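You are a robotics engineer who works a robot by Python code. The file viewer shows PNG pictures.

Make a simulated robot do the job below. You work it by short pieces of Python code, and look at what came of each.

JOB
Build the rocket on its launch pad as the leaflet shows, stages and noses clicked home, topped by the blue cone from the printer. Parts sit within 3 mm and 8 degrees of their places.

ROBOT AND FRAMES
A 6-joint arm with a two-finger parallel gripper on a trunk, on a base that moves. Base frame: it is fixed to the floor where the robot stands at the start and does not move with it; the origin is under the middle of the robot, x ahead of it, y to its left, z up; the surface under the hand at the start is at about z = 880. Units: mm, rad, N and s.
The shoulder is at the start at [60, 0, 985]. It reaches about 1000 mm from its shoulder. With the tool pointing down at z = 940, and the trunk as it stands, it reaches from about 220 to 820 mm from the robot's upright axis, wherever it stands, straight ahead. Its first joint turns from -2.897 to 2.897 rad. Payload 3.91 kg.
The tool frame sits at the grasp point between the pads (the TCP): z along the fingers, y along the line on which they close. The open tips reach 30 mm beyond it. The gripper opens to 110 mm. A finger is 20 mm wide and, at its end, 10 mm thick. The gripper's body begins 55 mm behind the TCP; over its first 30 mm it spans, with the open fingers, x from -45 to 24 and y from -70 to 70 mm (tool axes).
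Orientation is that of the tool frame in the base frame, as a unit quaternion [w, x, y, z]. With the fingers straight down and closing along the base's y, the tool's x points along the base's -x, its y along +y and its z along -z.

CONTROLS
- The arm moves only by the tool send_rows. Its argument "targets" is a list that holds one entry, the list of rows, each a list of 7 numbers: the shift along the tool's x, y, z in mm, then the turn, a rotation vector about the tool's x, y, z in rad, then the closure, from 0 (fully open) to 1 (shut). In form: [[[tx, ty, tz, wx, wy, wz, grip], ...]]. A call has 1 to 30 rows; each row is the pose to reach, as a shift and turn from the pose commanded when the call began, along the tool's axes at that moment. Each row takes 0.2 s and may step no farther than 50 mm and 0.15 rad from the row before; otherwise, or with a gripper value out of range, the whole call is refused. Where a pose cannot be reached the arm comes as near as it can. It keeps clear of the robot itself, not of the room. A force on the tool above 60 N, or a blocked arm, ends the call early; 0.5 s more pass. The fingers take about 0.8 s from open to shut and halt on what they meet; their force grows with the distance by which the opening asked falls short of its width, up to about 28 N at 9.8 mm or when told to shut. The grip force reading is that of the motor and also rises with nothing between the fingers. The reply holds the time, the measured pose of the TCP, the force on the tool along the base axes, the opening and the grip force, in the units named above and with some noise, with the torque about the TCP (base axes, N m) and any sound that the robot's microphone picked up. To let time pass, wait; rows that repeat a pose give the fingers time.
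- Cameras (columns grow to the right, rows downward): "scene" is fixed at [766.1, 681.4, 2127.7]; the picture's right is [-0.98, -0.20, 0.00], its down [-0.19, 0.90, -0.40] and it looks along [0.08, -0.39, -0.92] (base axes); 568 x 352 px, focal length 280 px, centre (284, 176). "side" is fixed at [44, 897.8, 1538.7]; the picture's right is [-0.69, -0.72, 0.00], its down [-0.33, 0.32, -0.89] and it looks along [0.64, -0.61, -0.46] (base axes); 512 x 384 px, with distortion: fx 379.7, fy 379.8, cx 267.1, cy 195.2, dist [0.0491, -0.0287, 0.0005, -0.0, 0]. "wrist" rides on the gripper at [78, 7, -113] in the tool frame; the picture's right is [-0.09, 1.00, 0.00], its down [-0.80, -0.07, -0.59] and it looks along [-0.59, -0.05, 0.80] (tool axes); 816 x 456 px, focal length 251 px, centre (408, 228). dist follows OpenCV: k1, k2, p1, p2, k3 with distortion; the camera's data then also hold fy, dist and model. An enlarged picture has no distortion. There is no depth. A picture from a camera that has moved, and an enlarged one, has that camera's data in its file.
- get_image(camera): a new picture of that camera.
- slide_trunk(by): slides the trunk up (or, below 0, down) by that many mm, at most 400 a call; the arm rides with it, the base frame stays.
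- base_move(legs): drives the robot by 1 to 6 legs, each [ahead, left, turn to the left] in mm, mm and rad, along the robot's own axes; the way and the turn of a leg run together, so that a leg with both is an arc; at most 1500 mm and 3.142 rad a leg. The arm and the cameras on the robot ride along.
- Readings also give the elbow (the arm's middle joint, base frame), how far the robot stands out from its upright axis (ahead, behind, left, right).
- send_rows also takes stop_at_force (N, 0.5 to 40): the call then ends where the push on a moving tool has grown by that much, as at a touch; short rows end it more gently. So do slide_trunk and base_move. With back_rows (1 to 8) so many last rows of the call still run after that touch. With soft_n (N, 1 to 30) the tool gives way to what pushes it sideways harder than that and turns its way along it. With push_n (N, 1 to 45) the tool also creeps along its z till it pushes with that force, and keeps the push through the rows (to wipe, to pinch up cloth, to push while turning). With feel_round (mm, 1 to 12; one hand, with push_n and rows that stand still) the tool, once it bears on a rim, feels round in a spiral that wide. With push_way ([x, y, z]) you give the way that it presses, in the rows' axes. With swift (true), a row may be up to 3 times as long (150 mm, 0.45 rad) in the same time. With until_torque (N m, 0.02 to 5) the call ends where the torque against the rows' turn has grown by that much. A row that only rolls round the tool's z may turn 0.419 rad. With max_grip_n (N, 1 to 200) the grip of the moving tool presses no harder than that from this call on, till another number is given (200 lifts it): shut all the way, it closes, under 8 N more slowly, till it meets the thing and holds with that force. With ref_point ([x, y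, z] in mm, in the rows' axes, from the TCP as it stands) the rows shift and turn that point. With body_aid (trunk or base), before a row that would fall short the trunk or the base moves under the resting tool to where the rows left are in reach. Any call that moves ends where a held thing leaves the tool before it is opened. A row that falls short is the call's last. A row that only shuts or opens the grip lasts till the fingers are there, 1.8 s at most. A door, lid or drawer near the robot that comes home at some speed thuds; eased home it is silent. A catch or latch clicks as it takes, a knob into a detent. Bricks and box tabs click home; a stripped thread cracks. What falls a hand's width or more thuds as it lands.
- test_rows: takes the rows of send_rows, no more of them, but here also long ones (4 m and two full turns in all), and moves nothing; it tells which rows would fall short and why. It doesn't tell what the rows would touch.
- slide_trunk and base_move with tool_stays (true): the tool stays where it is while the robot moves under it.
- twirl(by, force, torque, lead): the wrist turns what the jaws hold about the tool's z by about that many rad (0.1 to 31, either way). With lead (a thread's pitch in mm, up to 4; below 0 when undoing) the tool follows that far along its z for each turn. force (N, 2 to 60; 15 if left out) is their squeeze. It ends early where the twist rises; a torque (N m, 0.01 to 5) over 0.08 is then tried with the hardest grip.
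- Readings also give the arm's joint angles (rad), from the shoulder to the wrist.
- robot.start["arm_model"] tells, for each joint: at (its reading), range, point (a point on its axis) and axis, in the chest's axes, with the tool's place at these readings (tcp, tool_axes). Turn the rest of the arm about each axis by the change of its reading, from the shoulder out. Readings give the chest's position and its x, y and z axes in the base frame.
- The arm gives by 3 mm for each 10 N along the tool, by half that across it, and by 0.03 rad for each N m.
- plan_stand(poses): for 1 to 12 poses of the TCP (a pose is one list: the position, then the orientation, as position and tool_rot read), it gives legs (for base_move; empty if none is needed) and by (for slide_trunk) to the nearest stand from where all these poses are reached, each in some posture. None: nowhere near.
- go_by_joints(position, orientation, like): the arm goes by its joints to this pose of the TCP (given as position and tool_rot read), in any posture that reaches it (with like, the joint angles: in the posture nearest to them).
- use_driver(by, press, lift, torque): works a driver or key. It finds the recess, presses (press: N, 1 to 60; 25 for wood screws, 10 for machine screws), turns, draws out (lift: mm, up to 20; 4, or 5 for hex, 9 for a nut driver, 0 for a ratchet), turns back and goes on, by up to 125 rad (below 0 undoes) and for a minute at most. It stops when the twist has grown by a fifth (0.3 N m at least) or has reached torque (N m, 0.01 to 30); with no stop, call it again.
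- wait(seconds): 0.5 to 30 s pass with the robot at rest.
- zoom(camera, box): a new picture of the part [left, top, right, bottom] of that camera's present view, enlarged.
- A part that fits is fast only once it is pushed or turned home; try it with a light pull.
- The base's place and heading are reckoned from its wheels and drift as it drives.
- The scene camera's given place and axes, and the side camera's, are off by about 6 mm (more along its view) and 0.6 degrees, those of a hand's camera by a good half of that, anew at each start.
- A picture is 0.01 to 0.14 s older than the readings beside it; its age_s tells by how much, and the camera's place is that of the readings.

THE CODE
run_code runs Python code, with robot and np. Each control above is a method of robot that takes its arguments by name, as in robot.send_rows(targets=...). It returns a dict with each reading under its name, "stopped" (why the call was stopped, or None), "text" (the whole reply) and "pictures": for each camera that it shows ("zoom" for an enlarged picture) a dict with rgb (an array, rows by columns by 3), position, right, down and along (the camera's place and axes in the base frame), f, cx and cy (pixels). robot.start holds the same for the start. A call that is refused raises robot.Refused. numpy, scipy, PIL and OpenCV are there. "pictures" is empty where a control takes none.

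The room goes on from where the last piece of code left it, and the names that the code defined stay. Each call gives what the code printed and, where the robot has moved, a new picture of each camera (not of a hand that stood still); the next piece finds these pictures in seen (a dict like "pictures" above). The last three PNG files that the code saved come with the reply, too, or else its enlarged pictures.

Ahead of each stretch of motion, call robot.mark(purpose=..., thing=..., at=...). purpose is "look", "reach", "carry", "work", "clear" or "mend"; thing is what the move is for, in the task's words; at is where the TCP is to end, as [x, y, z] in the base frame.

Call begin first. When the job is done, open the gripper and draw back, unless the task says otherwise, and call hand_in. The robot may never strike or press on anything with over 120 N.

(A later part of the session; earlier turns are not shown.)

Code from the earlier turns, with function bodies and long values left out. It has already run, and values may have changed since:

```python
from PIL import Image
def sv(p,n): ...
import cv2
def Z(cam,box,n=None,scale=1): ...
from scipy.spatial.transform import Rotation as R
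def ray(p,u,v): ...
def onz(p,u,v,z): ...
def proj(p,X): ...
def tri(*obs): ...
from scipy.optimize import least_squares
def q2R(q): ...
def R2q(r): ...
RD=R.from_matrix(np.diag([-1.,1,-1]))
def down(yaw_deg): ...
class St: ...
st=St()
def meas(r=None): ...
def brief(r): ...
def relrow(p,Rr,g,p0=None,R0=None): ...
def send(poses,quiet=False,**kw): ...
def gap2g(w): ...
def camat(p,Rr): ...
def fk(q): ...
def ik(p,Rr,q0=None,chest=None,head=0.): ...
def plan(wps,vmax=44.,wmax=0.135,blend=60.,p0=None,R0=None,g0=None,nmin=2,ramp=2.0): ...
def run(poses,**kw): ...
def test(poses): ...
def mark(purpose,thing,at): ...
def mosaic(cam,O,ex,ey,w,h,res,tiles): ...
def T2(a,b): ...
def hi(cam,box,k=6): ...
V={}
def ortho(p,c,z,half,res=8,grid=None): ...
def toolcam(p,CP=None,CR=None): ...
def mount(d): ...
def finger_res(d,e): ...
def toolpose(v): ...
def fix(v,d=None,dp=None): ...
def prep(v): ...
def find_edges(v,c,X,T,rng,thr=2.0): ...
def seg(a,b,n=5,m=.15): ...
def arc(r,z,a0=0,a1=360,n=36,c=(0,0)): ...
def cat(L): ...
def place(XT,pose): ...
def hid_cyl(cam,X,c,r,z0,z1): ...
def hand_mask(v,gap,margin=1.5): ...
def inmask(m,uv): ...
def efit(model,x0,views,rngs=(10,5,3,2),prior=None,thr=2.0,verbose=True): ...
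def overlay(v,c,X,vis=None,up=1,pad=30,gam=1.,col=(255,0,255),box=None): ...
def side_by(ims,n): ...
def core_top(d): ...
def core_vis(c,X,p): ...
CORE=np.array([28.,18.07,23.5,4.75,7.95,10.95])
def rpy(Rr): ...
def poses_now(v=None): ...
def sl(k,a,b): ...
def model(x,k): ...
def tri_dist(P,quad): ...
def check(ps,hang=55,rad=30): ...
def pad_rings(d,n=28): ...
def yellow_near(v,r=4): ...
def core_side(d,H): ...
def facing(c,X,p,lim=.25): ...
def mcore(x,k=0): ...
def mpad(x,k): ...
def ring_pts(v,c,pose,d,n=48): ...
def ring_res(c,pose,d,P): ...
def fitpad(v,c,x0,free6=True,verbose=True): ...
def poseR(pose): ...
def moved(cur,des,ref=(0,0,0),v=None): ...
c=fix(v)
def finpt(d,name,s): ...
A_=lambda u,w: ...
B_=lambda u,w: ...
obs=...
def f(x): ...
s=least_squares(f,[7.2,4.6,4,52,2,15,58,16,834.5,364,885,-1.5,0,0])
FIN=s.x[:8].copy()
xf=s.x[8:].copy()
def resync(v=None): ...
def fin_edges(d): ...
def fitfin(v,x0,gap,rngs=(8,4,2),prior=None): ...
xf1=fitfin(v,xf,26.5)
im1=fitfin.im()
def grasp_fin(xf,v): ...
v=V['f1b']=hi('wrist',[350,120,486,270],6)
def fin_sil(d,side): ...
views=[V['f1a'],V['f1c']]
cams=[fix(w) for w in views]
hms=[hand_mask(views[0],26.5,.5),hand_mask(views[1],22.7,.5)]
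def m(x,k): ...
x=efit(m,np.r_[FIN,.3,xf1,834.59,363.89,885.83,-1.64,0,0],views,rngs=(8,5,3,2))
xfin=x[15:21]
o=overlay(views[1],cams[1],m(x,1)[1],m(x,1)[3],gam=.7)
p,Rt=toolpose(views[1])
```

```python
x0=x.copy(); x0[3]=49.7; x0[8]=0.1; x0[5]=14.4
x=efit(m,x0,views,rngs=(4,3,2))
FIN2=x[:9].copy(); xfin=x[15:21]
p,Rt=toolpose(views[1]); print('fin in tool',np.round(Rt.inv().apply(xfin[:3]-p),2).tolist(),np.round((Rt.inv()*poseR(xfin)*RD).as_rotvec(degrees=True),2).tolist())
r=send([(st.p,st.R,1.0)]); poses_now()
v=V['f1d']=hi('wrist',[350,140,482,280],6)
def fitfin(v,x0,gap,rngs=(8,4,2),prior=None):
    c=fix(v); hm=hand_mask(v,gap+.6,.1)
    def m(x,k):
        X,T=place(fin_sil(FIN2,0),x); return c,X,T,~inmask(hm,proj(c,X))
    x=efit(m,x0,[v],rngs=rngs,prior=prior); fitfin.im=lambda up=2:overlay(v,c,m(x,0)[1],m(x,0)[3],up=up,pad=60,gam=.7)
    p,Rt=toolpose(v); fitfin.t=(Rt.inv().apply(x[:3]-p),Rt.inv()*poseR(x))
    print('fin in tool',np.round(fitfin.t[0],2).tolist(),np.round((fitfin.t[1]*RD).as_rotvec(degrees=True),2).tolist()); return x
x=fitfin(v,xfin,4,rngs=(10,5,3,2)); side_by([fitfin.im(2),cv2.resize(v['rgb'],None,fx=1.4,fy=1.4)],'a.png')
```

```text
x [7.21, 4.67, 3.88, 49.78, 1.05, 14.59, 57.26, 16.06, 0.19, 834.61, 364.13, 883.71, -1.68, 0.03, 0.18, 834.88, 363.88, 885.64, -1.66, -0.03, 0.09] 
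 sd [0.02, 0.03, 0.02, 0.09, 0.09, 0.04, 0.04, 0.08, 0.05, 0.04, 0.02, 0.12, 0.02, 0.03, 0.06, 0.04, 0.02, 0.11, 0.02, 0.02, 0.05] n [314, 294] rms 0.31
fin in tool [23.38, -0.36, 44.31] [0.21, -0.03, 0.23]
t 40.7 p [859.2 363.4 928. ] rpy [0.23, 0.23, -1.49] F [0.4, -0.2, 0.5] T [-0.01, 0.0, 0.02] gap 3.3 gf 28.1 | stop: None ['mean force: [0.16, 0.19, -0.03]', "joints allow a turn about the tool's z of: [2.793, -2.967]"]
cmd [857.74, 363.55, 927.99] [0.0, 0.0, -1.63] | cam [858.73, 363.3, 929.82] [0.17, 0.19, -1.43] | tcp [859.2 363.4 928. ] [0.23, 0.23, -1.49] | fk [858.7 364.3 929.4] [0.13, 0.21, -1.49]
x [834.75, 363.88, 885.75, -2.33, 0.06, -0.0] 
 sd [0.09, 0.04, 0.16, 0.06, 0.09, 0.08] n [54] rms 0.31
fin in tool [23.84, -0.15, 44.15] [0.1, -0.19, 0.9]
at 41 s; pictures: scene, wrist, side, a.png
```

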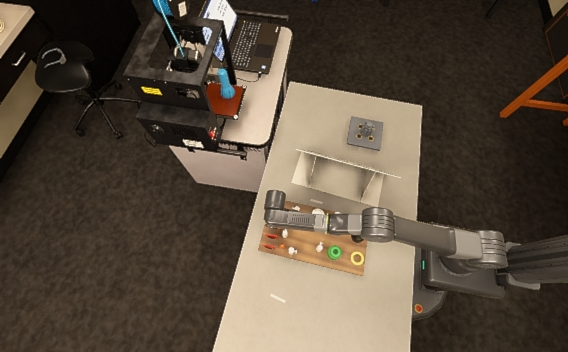

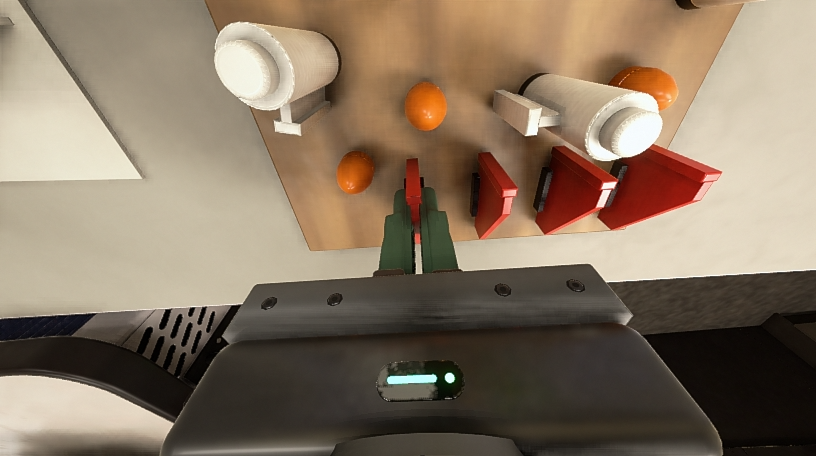

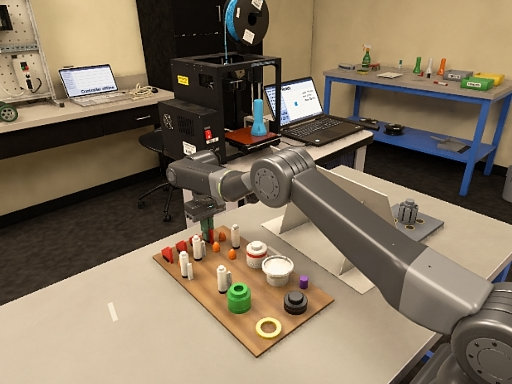

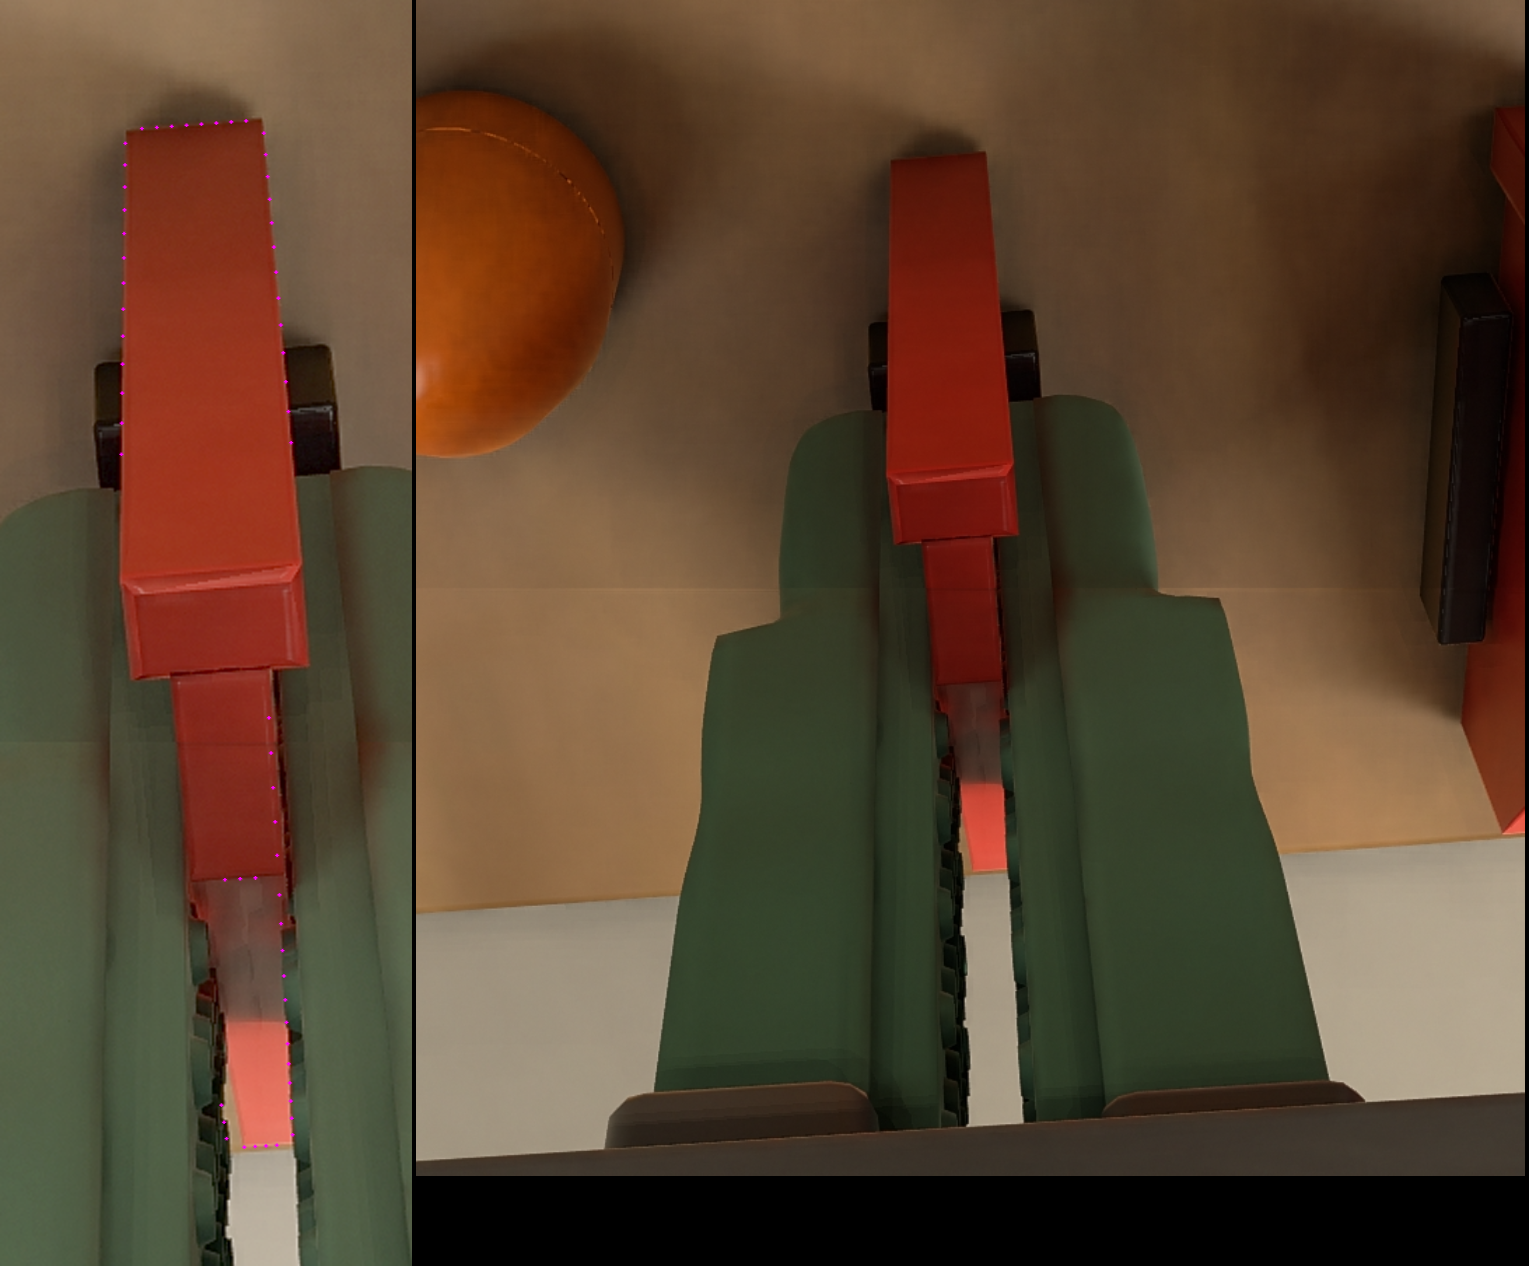

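```python
def fin_held(d):
    w,dp,t,H,zb,x1,L,ht,ch=d; Hc=H-ch; l=[]
    for s in(-1,1): l+=[seg([0,s*w/2,zb],[0,s*w/2,Hc],20,.04),seg([0,s*w/2,Hc],[dp,s*w/2,Hc],4,.2)]
    l+=[seg([0,-w/2,zb],[0,w/2,zb],10,.12),seg([x1,-t/2,H],[x1,t/2,H],5,.25),seg([L,-.2,ht],[L,1.2,ht],4,.1)]
    for s in(-1,1): l+=[seg([dp,s*w/2,Hc+FT],[dp,s*t/2,Hc+FT],3,.3)]
    return cat(l)
FT=0.
def intool(v,t): 
    p,Rt=toolpose(v); Rr=Rt*t[1]; ax=Rr.apply([0,0,1]); tilt=R.from_rotvec([-ax[1],ax[0],0]); y=(tilt.inv()*Rr).as_rotvec(degrees=True)[2]
    return np.r_[p+Rt.apply(t[0]),y,np.degrees(-ax[1]),np.degrees(ax[0])]
def fitheldfin(v,x0,rngs=(8,4,2),yawprior=True):
    c=fix(v); p,Rt=toolpose(v)
    def m(x,k):
        X,T=place(fin_held(FIN2),x); return c,X,T,np.ones(len(X),bool)
    pr=(lambda x:[((Rt.inv()*poseR(x)*RD).as_rotvec(degrees=True)[2]-.1)/.1]) if yawprior else None
    x=efit(m,x0,[v],rngs=rngs,prior=pr); fitheldfin.X=m(x,0)[1]
    st.held=(Rt.inv().apply(x[:3]-p),Rt.inv()*poseR(x))
    print('fin in tool',np.round(st.held[0],2).tolist(),np.round((st.held[1]*RD).as_rotvec(degrees=True),2).tolist()); return x
fitheldfin(V['f1b'],xfin,yawprior=False)
x=fitheldfin(v,xfin)
PAD=np.array([505.4,-169.3,891.,-1.68]); ZC=947.; RS=18.45
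def fin_hover(psi,h=12,dr=2):
    Rg=down(psi); d=np.array([np.cos(np.radians(psi)),np.sin(np.radians(psi)),0])
    return np.array([PAD[0],PAD[1],ZC+h])+d*(RS+dr)-Rg.apply(st.held[0]),Rg
def carry(tgt,Rg,yaw0,yaw1,zc=1235,lift=1040,g=1):
    p=st.p; f=lambda s:down(yaw0+(yaw1-yaw0)*s)
    a=np.array([p[0]+(640-p[0])*.6,min(p[1]-40,270),zc]); b=np.array([tgt[0]+(640-tgt[0])*.4,50,zc])
    return plan([([p[0],p[1],lift],st.R,g),(a,f(.3),g),(b,f(.65),g),([tgt[0],tgt[1],max(tgt[2]+70,1110)],Rg,g),(tgt,Rg,g)],blend=110)
psi=PAD[3]; tgt,Rg=fin_hover(psi); ps=carry(tgt,Rg,-1.6,psi); o=check(ps,hang=45,rad=35); print(tgt)
assert o[:,0].max()<1 and o[:,1].min()>20
mark('carry','first red fin',tgt-[0,0,64]); r=run(ps); poses_now()
v=V['f1e']=hi('wrist',[320,50,510,260],6); sv(v,'a.png')
```

```text
x [834.88, 363.87, 885.68, -1.98, -0.08, 0.04] 
 sd [0.08, 0.03, 0.14, 0.58, 0.06, 0.05] n [72] rms 0.18
fin in tool [23.38, -0.37, 44.28] [0.25, -0.09, 0.54]
x [834.75, 363.87, 885.76, -1.53, 0.04, -0.02] 
 sd [0.08, 0.03, 0.14, 0.1, 0.05, 0.05] n [73] rms 0.18
fin in tool [23.84, -0.16, 44.14] [0.13, -0.21, 0.1]
rows 24 ikerr 0.0 hand-leaflet 45 arm-leaflet 106 maxdq 0.10 q4min 0.25 q6max 1.67 q7 -0.76..0.09
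[ 549.7 -170.4 1003.1]
t 46.6 p [ 553.7 -173.1 1006.6] rpy [0.23, 0.23, -1.49] F [0.3, -0.4, 0.3] T [-0.01, 0.01, 0.01] gap 3.1 gf 27.3 | stop: None ["joints allow a turn about the tool's z of: [3.665, -2.094]"]
cmd [549.68, -170.44, 1003.14] [0.0, 0.0, -1.68] | cam [552.15, -173.91, 1005.97] [0.21, 0.23, -1.49] | tcp [ 553.7 -173.1 1006.6] [0.23, 0.23, -1.49] | fk [ 552.5 -170.8 1005.8] [0.34, 0.33, -1.47]
at 47 s; pictures: scene, wrist, side, a.png
```

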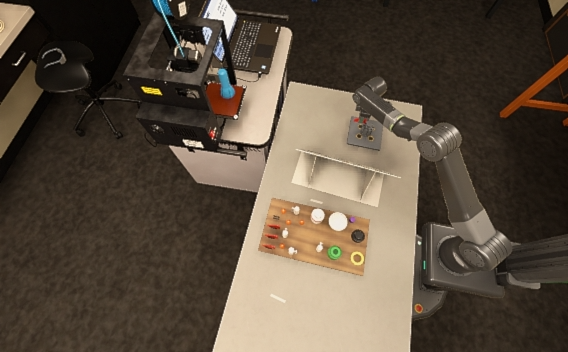

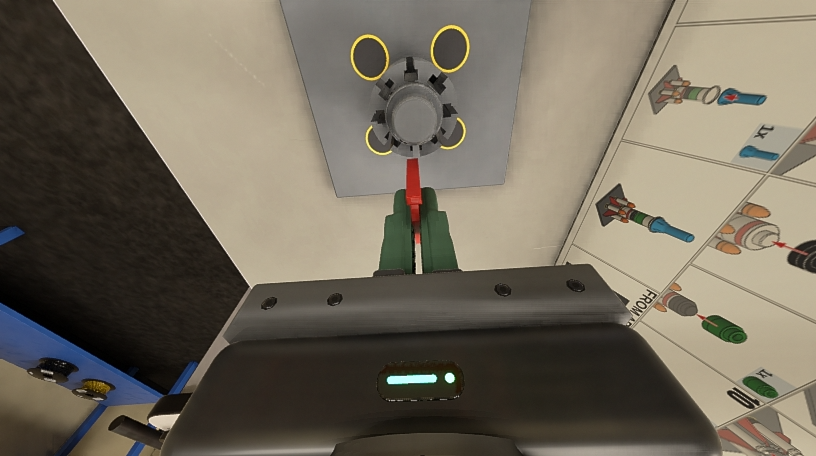

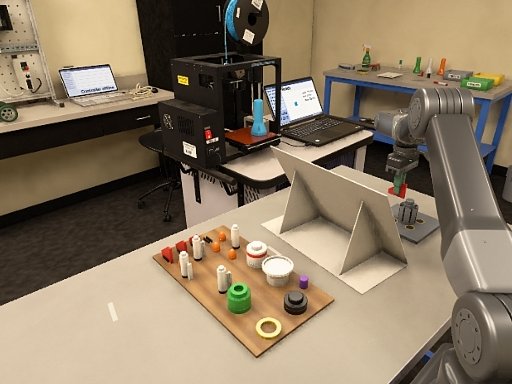

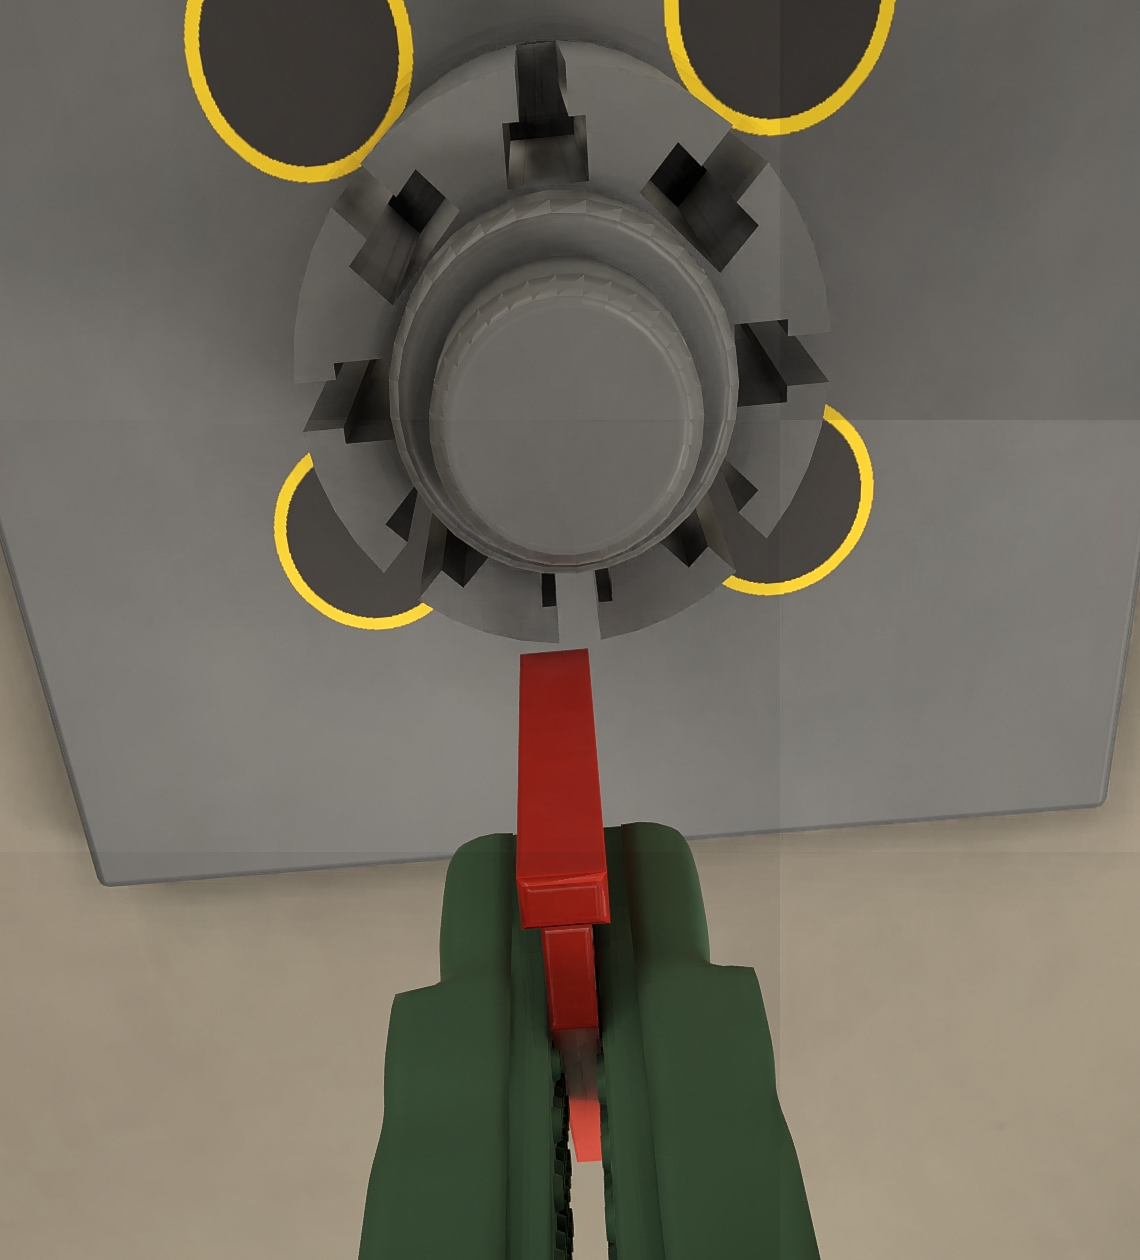

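```python
def red_mask(v,r=5):
    im=np.asarray(v['rgb']).astype(int); m=((im[...,0]>2.2*im[...,1])&(im[...,0]>45)).astype(np.uint8)
    return cv2.dilate(m,np.ones((2*r+1,2*r+1),np.uint8))>0
def fitcore(v,x0,extra=None,rngs=(20,10,5,3,2),gap=4,thr=1.0):
    c=fix(v); bad=red_mask(v)|hand_mask(v,gap)|yellow_near(v,3)
    if extra is not None: bad|=extra
    def m(x,k):
        X,T=place(core_top(CORE),x); return c,X,T,core_vis(c,X,x)&~inmask(bad,proj(c,X))
    x=efit(m,x0,[v],rngs=rngs,thr=thr); fitcore.X=m(x,0)[1][m(x,0)[3]]; return x
def rel(xa,xb,psi):
    """xa in slot frame psi of core xb"""
    Rz=R.from_euler('z',psi,degrees=True); return Rz.inv().apply(np.array(xa[:3])-np.array(xb[:3]))
def padguess(v,x0):
    """coarse pad shift from the yellow mask"""
    c=fix(v); yellow_near(v); dt=cv2.distanceTransform(1-v['ym'],cv2.DIST_L2,3); best=None
    XT=cat([arc(13.2,0,n=24,c=(42*np.cos(a),42*np.sin(a))) for a in np.radians([45,135,225,315])])
    for dx in np.arange(-6,6.1,.75):
        for dy in np.arange(-6,6.1,.75):
            uv=proj(c,place(XT,np.array(x0[:4])+[dx,dy,0,0])[0]); s=np.minimum(inmask(dt,uv),8).sum()
            if best is None or s<best[0]: best=(s,dx,dy)
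    return np.array(x0[:4])+[best[1],best[2],0,0]
def look_fin(v,psi):
    c=fix(v); xp=fitpad(v,c,padguess(v,PAD)); xc=fitcore(v,xp+[0,0,55.8,0],rngs=(10,5,3,2)); xf=fitheldfin(v,intool(v,st.held))
    ps_=xc[3]+round((psi-xc[3])/45)*45; d=rel(xf,xc,ps_); tl=R.from_euler('z',ps_,degrees=True).inv().apply([xf[4],xf[5],0])
    print('fin in slot: radial %.2f side %.2f height %.2f yaw %.2f tilt %.2f %.2f | core-pad'%(d[0]-RS,d[1],d[2],(xf[3]-ps_+180)%360-180,tl[0],tl[1]),np.round(rel(xc,xp,ps_),2).tolist())
    side_by([overlay(v,c,np.vstack([fitcore.X,fitheldfin.X]),up=1.2,gam=.8)],'a.png')
    return xc,xf,ps_
xc,xf,ps_=look_fin(v,psi)
```

```text
pad [505.6, -169.31, 891.08, -1.71] sd [0.01, 0.01, 0.05, 0.01] n [24 21 24 24] rms 0.27
x [505.52, -169.62, 946.78, -1.68] 
 sd [0.02, 0.01, 0.07, 0.02] n [213] rms 0.27
x [528.23, -173.17, 961.77, -1.59, 0.22, 0.07] 
 sd [0.08, 0.03, 0.15, 0.1, 0.05, 0.06] n [68] rms 0.25
fin in tool [23.76, -0.05, 44.29] [-0.01, -0.15, 0.09]
fin in slot: radial 4.35 side -2.89 height 14.99 yaw 0.09 tilt 0.22 0.08 | core-pad [-0.07, -0.31, 55.7]
at 47 s; pictures: a.png
```

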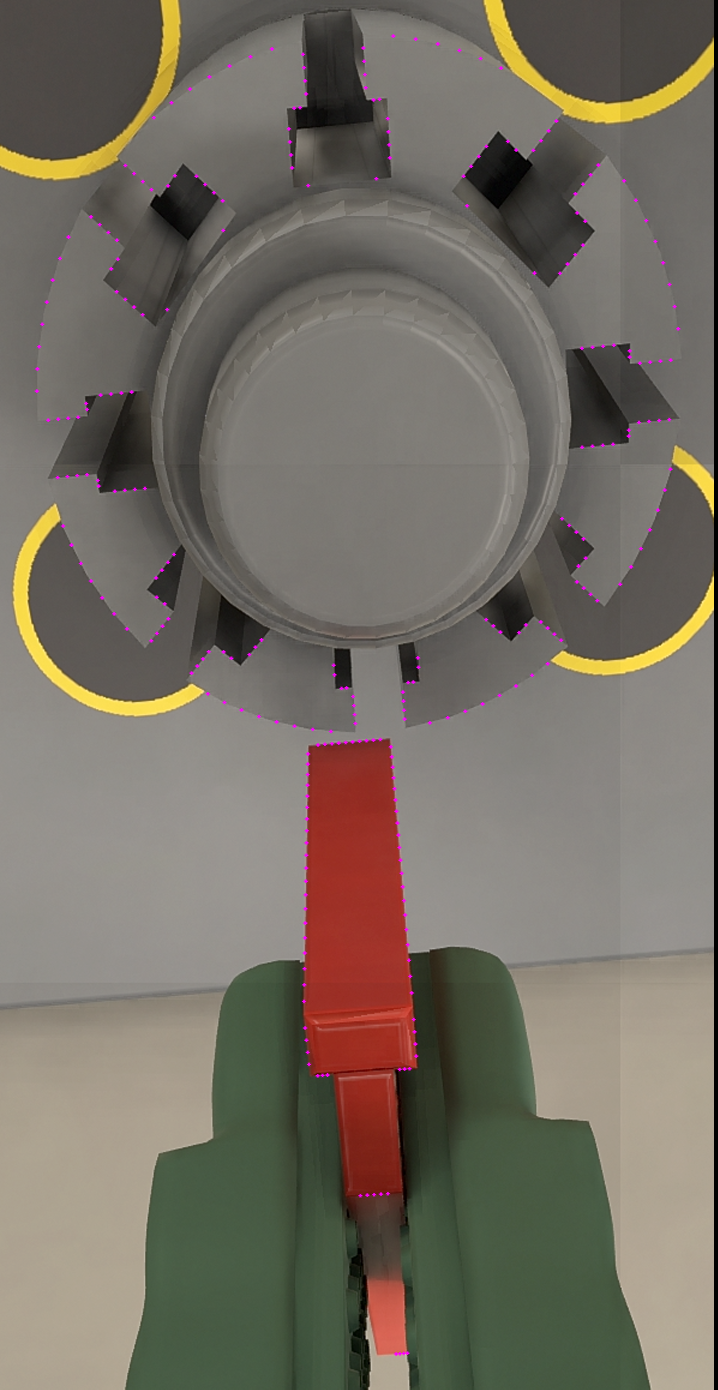

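```python
def slot_pose(xc,ps_,h,dr=0,ds=0):
    P=np.array(xc[:3])+R.from_euler('z',ps_,degrees=True).apply([RS+dr,ds,h]); return np.r_[P,ps_,0,0]
def send2(poses,**kw):
    """like send, but after a force stop the command stays on the row's line"""
    p0,R0=st.p.copy(),st.R; off=meas()[0]-p0
    r=send(poses,**kw)
    if r['stopped'] and 'force' in r['stopped']:
        import re
        k=int(re.search(r'row (\d+)',r['stopped']).group(1))-1; a=p0 if k==0 else poses[k-1][0]; b=poses[k][0]
        d=b-a; n=np.linalg.norm(d)
        st.p=a+d/n*((meas()[0]-off-a)@d/n) if n>1e-6 else b.copy(); st.R=poses[k][1]
    return r
tp,tR=moved(xf,slot_pose(xc,ps_,3,.5),v=v)
mid=tp.copy(); mid[2]=st.p[2]-5
ps=plan([(mid,tR,1),(tp,tR,1)],vmax=4,blend=4,ramp=1.5); print(len(ps))
mark('carry','first red fin',tp-[0,0,55]); r=send2(ps,stop_at_force=4); poses_now()
v=V['f1f']=hi('wrist',[330,60,500,260],6); xc,xf,ps_=look_fin(v,psi)
```

```text
5
t 48.0 p [ 549.4 -169.1  990.9] rpy [-0.0, 0.23, -1.49] F [0.0, -0.3, -0.3] T [-0.04, 0.01, 0.01] gap 3.1 gf 28.1 | stop: None ["joints allow a turn about the tool's z of: [3.665, -2.094]"]
cmd [545.86, -167.31, 991.18] [-0.22, -0.08, -1.77] | cam [549.48, -169.86, 991.44] [-0.16, 0.21, -1.44] | tcp [ 549.4 -169.1  990.9] [-0.0, 0.23, -1.49] | fk [ 548.2 -167.9  992. ] [-0.14, 0.23, -1.58]
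pad [507.19, -168.96, 890.86, -1.67] sd [0.01, 0.01, 0.04, 0.01] n [24 22 24 20] rms 0.26
x [507.12, -169.33, 946.58, -1.63] 
 sd [0.02, 0.01, 0.07, 0.02] n [195] rms 0.27
x [525.78, -169.45, 946.92, -1.55, -0.17, -0.02] 
 sd [0.1, 0.03, 0.17, 0.1, 0.05, 0.06] n [65] rms 0.31
fin in tool [23.54, -0.07, 44.61] [0.01, -0.24, 0.1]
fin in slot: radial 0.20 side 0.41 height 0.34 yaw 0.08 tilt -0.17 -0.03 | core-pad [-0.06, -0.37, 55.72]
at 48 s; pictures: scene, wrist, side, a.png
```

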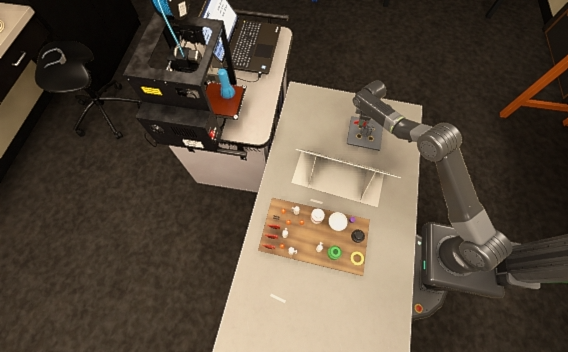

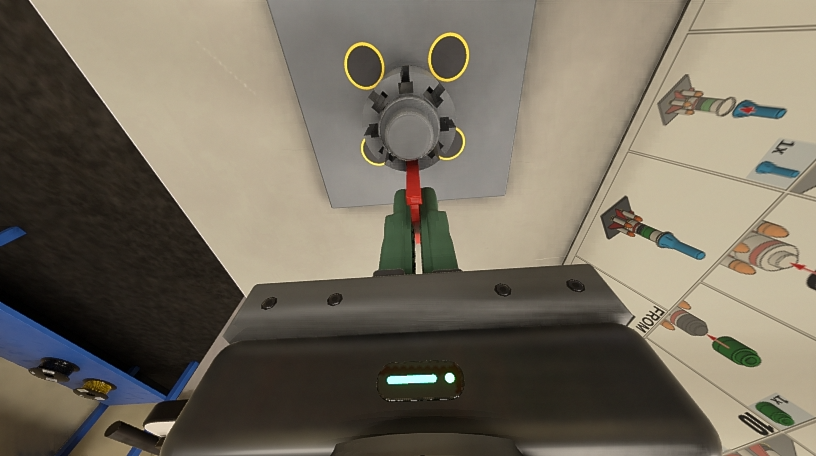

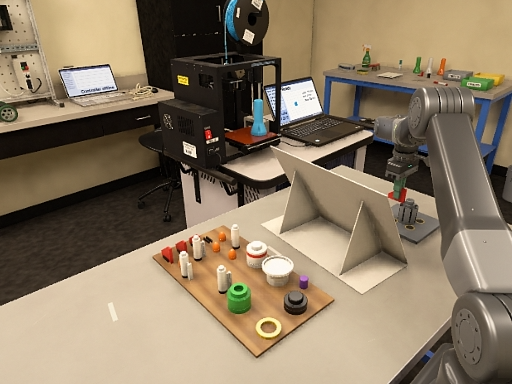

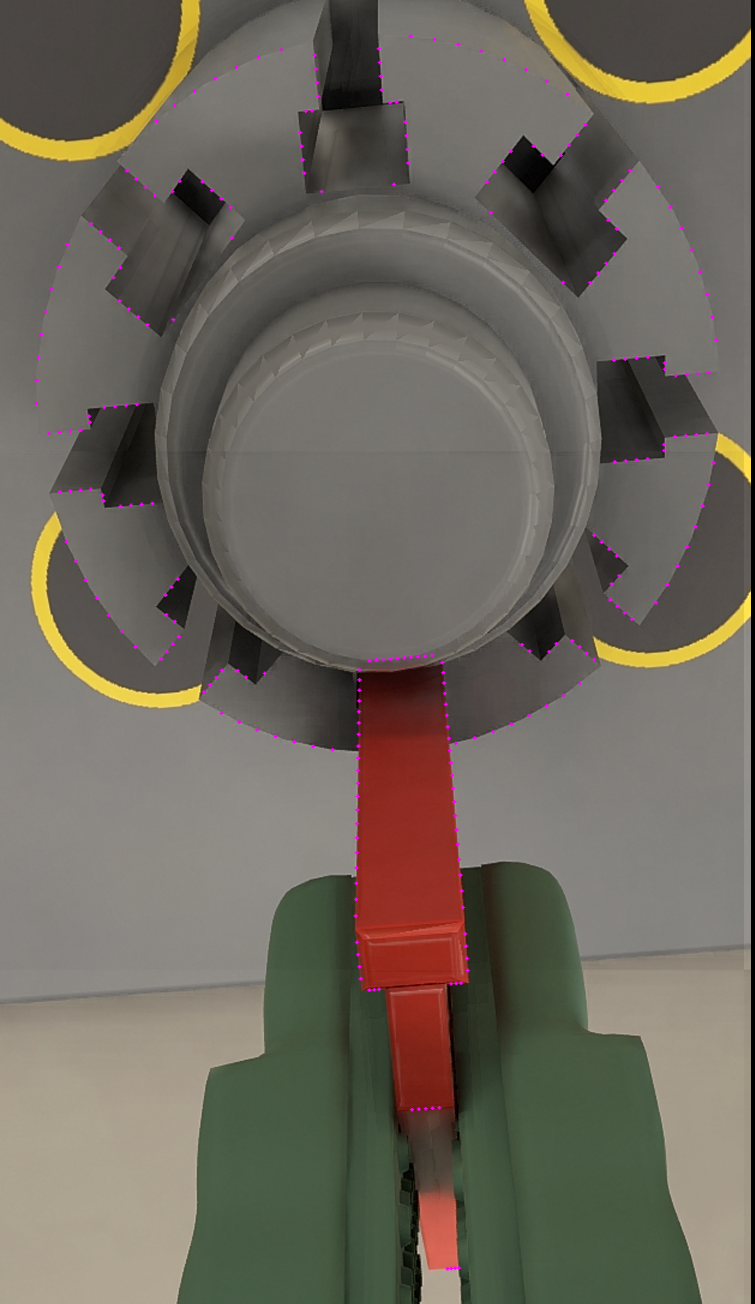

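```python
def slide_in(dxy,depths,force=7,tR=None):
    p0=st.p.copy(); tR=tR or st.R; dxy=np.array([dxy[0],dxy[1],0.])
    ps=[(p0+dxy,tR,1)]+[(p0+dxy-[0,0,d],tR,1) for d in depths]
    return send2(ps,stop_at_force=force)
dxy=R.from_euler('z',ps_,degrees=True).apply([0,-.4,0])
z0=meas()[0][2]
mark('work','first red fin',meas()[0]-[0,0,52]); r=slide_in(dxy,[.8,1.8,3,5,8,12,17,22,27,32,37,42,46,49,51,52.5,54,55.5]); poses_now(); print('went down',z0-meas()[0][2])
v=V['f1g']=hi('wrist',[330,70,500,260],6); sv(v,'a.png'); Z('side',[385,175,445,235],'b.png',2)
```

```text
t 49.8 p [ 548.4 -169.9  990.8] rpy [-0.0, 0.23, -1.49] F [0.2, -0.1, 1.6] T [-0.05, 0.0, 0.02] gap 3.1 gf 28.0 | stop: stopped in row 6: the force on the tool changed by as much as was asked; the commanded pose now lies on the row's line, as far along as the tool got ["joints allow a turn about the tool's z of: [3.665, -2.094]", "stopped in row 6: the force on the tool changed by as much as was asked; the commanded pose now lies on the row's line, as far along as the tool got"]
cmd [545.85, -167.71, 991.08] [-0.22, -0.08, -1.77] | cam [548.6, -170.87, 992.37] [-0.22, 0.19, -1.51] | tcp [ 548.4 -169.9  990.8] [-0.0, 0.23, -1.49] | fk [ 548.8 -168.4  990.8] [-0.1, 0.27, -1.46]
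went down 0.10000000000002274
at 50 s; pictures: scene, wrist, side, a.png, b.png
```

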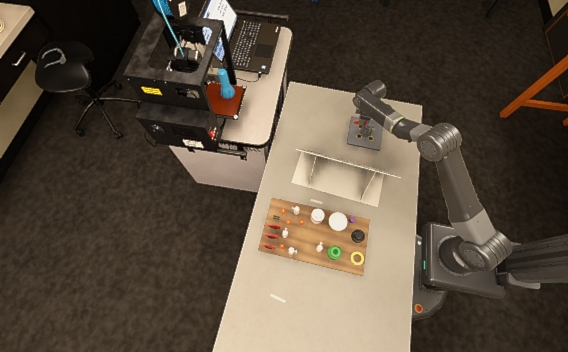

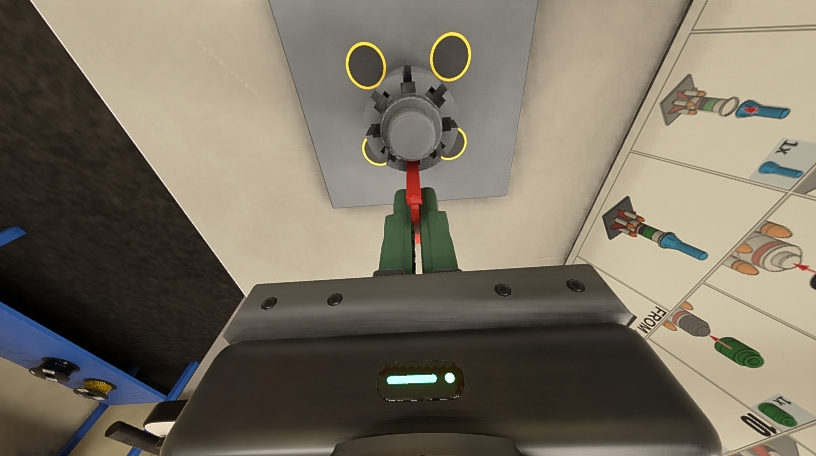

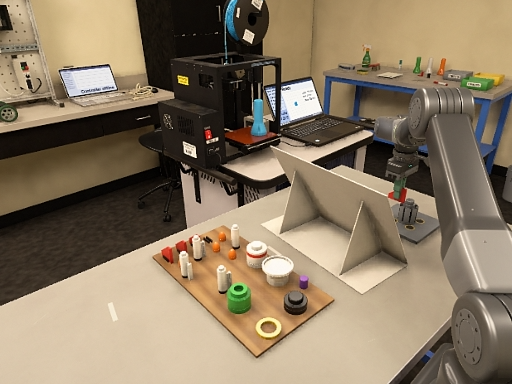

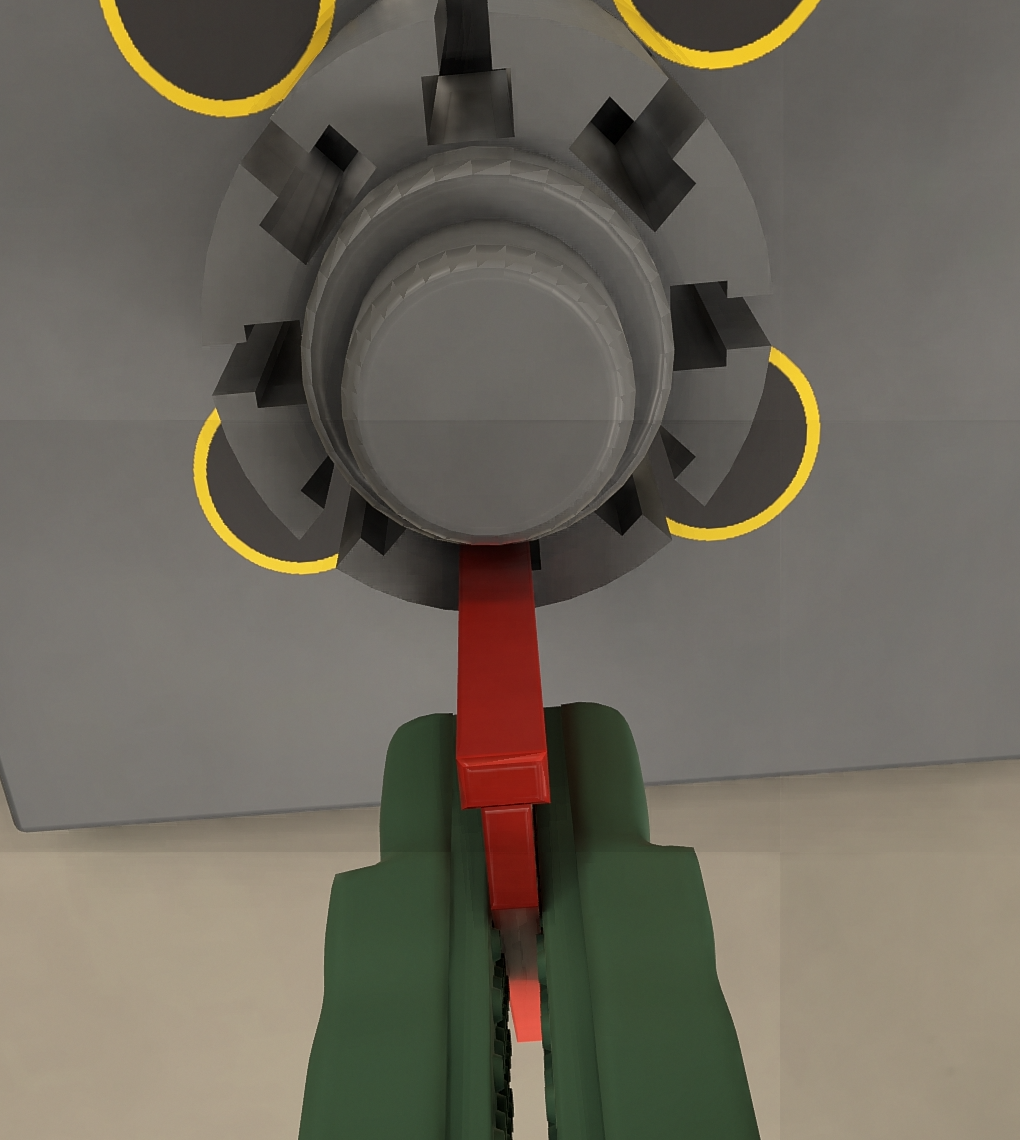

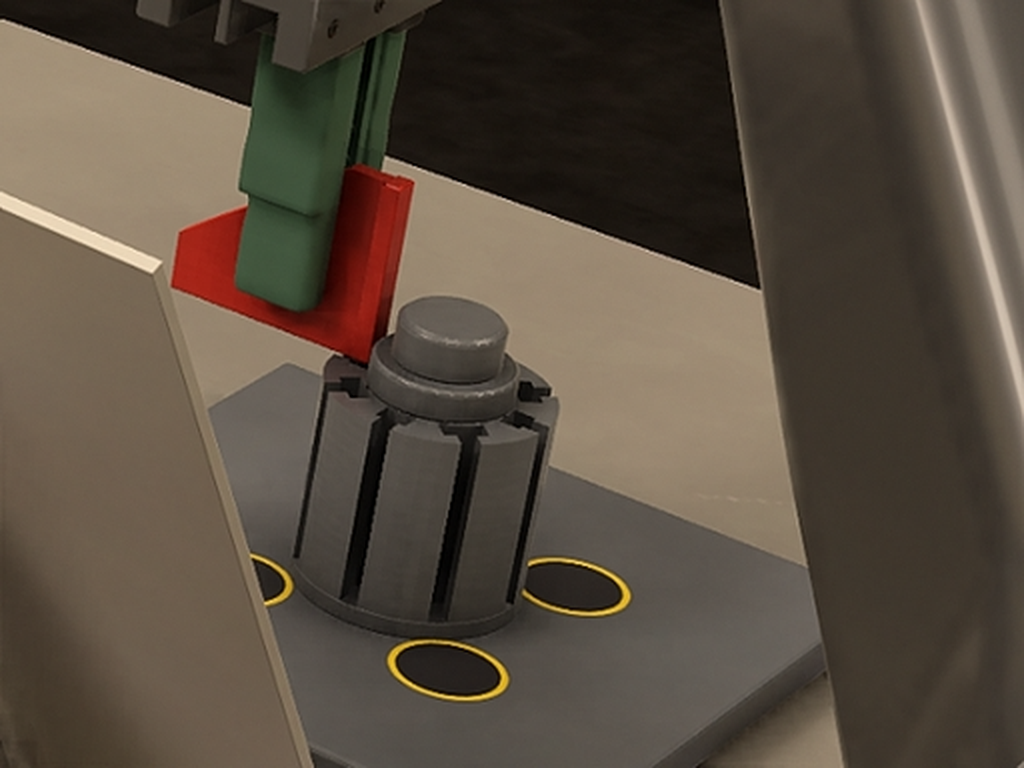

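```python
def fitheldfin(v,x0,rngs=(8,4,2),yawprior=True,xc=None,keep=None):
    c=fix(v); p,Rt=toolpose(v)
    def m(x,k):
        X,T=place(fin_held(FIN2),x); vis=np.ones(len(X),bool)
        if xc is not None: vis=~(hid_cyl(c,X,xc,18.4,xc[2],xc[2]+8)|hid_cyl(c,X,xc,14.6,xc[2]+8,xc[2]+21))&(X[:,2]>xc[2]+.3)
        return c,X,T,vis
    def pr(x):
        o=[((Rt.inv()*poseR(x)*RD).as_rotvec(degrees=True)[2]-.1)/.1]
        if keep is not None: o+=list((Rt.inv().apply(x[:3]-p)-keep[0])/.3)+list((keep[1].inv()*Rt.inv()*poseR(x)).as_rotvec(degrees=True)/.3)
        return o
    x=efit(m,x0,[v],rngs=rngs,prior=pr if yawprior else None); fitheldfin.X=m(x,0)[1][m(x,0)[3]]
    st.held=(Rt.inv().apply(x[:3]-p),Rt.inv()*poseR(x))
    print('fin in tool',np.round(st.held[0],2).tolist(),np.round((st.held[1]*RD).as_rotvec(degrees=True),2).tolist()); return x
def look_fin(v,psi,keep=True):
    c=fix(v); xp=fitpad(v,c,padguess(v,PAD)); xc=fitcore(v,xp+[0,0,55.8,0],rngs=(10,5,3,2)); xf=fitheldfin(v,intool(v,st.held),xc=xc,keep=st.held if keep else None)
    ps_=xc[3]+round((psi-xc[3])/45)*45; d=rel(xf,xc,ps_); tl=R.from_euler('z',ps_,degrees=True).inv().apply([xf[4],xf[5],0])
    print('fin in slot: radial %.2f side %.2f height %.2f yaw %.2f tilt %.2f %.2f | core-pad'%(d[0]-RS,d[1],d[2],(xf[3]-ps_+180)%360-180,tl[0],tl[1]),np.round(rel(xc,xp,ps_),2).tolist())
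    side_by([overlay(v,c,np.vstack([fitcore.X,fitheldfin.X]),up=1.2,gam=.8)],'a.png')
    return xc,xf,ps_
look_fin(V['f1e'],psi,False); look_fin(V['f1f'],psi); xc,xf,ps_=look_fin(v,psi)
```

```text
pad [505.6, -169.31, 891.08, -1.71] sd [0.01, 0.01, 0.05, 0.01] n [24 21 24 24] rms 0.27
x [505.52, -169.62, 946.78, -1.68] 
 sd [0.02, 0.01, 0.07, 0.02] n [213] rms 0.27
x [528.23, -173.17, 961.77, -1.59, 0.22, 0.07] 
 sd [0.08, 0.03, 0.15, 0.1, 0.05, 0.06] n [68] rms 0.25
fin in tool [23.76, -0.05, 44.29] [-0.01, -0.15, 0.09]
fin in slot: radial 4.35 side -2.89 height 14.99 yaw 0.09 tilt 0.22 0.08 | core-pad [-0.07, -0.31, 55.7]
pad [507.19, -168.96, 890.86, -1.67] sd [0.01, 0.01, 0.04, 0.01] n [24 22 24 20] rms 0.26
x [507.12, -169.33, 946.58, -1.63] 
 sd [0.02, 0.01, 0.07, 0.02] n [195] rms 0.27
x [525.6, -169.44, 947.16, -1.55, -0.16, 0.02] 
 sd [0.15, 0.04, 0.2, 0.09, 0.06, 0.07] n [51] rms 0.24
fin in tool [23.72, -0.06, 44.37] [0.0, -0.19, 0.1]
fin in slot: radial 0.02 side 0.42 height 0.58 yaw 0.08 tilt -0.16 0.02 | core-pad [-0.06, -0.37, 55.72]
pad [506.32, -168.87, 892.31, -1.73] sd [0.01, 0.01, 0.04, 0.01] n [24  9 18 20] rms 0.29
x [506.31, -169.17, 948.08, -1.72] 
 sd [0.02, 0.01, 0.06, 0.02] n [196] rms 0.26
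x [524.75, -170.48, 948.09, -1.61, -0.23, 0.03] 
 sd [0.15, 0.04, 0.2, 0.09, 0.06, 0.07] n [51] rms 0.22
fin in tool [23.7, -0.07, 44.36] [0.01, -0.16, 0.1]
fin in slot: radial 0.02 side -0.76 height 0.01 yaw 0.11 tilt -0.23 0.03 | core-pad [0.0, -0.29, 55.77]
at 50 s; pictures: a.png
```

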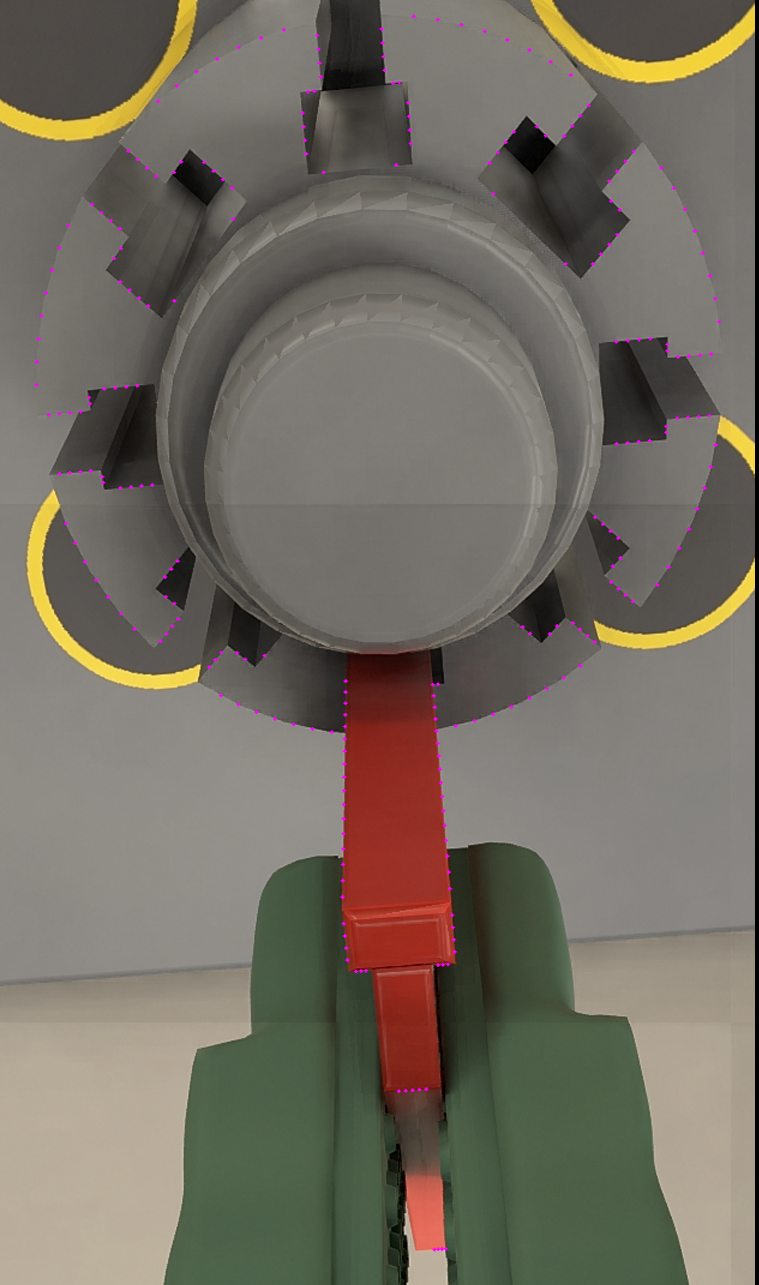

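```python
sdv=R.from_euler('z',ps_,degrees=True).apply([0,1,0]); p0=st.p.copy(); tR=st.R; z0=meas()[0][2]
ps=[(p0+sdv*a-[0,0,d],tR,1) for a,d in [(.3,.2),(.6,.4),(.85,.6),(1.0,.9),(.9,1.5),(.8,2.5),(.76,4)]]+[(p0+sdv*.76-[0,0,d],tR,1) for d in [7,11,16,21,26,31,36,41,45,48,50,51.5,53,54.5,56]]
mark('work','first red fin',meas()[0]-[0,0,52]); r=send2(ps,stop_at_force=7); poses_now(); print('went down',z0-meas()[0][2])
v=V['f1h']=hi('wrist',[320,70,510,270],6); sv(v,'a.png'); Z('side',[385,175,445,235],'b.png',2)
```

```text
t 54.6 p [ 548.5 -168.1  940.3] rpy [-0.0, 0.34, -1.49] F [0.4, -0.9, 1.8] T [-0.01, 0.02, -0.01] gap 3.1 gf 28.0 | stop: stopped in row 22: the force on the tool changed by as much as was asked; the commanded pose now lies on the row's line, as far along as the tool got ["joints allow a turn about the tool's z of: [3.665, -2.269]", "stopped in row 22: the force on the tool changed by as much as was asked; the commanded pose now lies on the row's line, as far along as the tool got"]
cmd [545.87, -166.95, 940.58] [-0.22, -0.08, -1.77] | cam [547.87, -169.26, 939.2] [-0.17, 0.31, -1.5] | tcp [ 548.5 -168.1  940.3] [-0.0, 0.34, -1.49] | fk [ 547.7 -167.3  940.6] [-0.14, 0.22, -1.55]
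went down 50.5
at 55 s; pictures: scene, wrist, side, a.png, b.png
```

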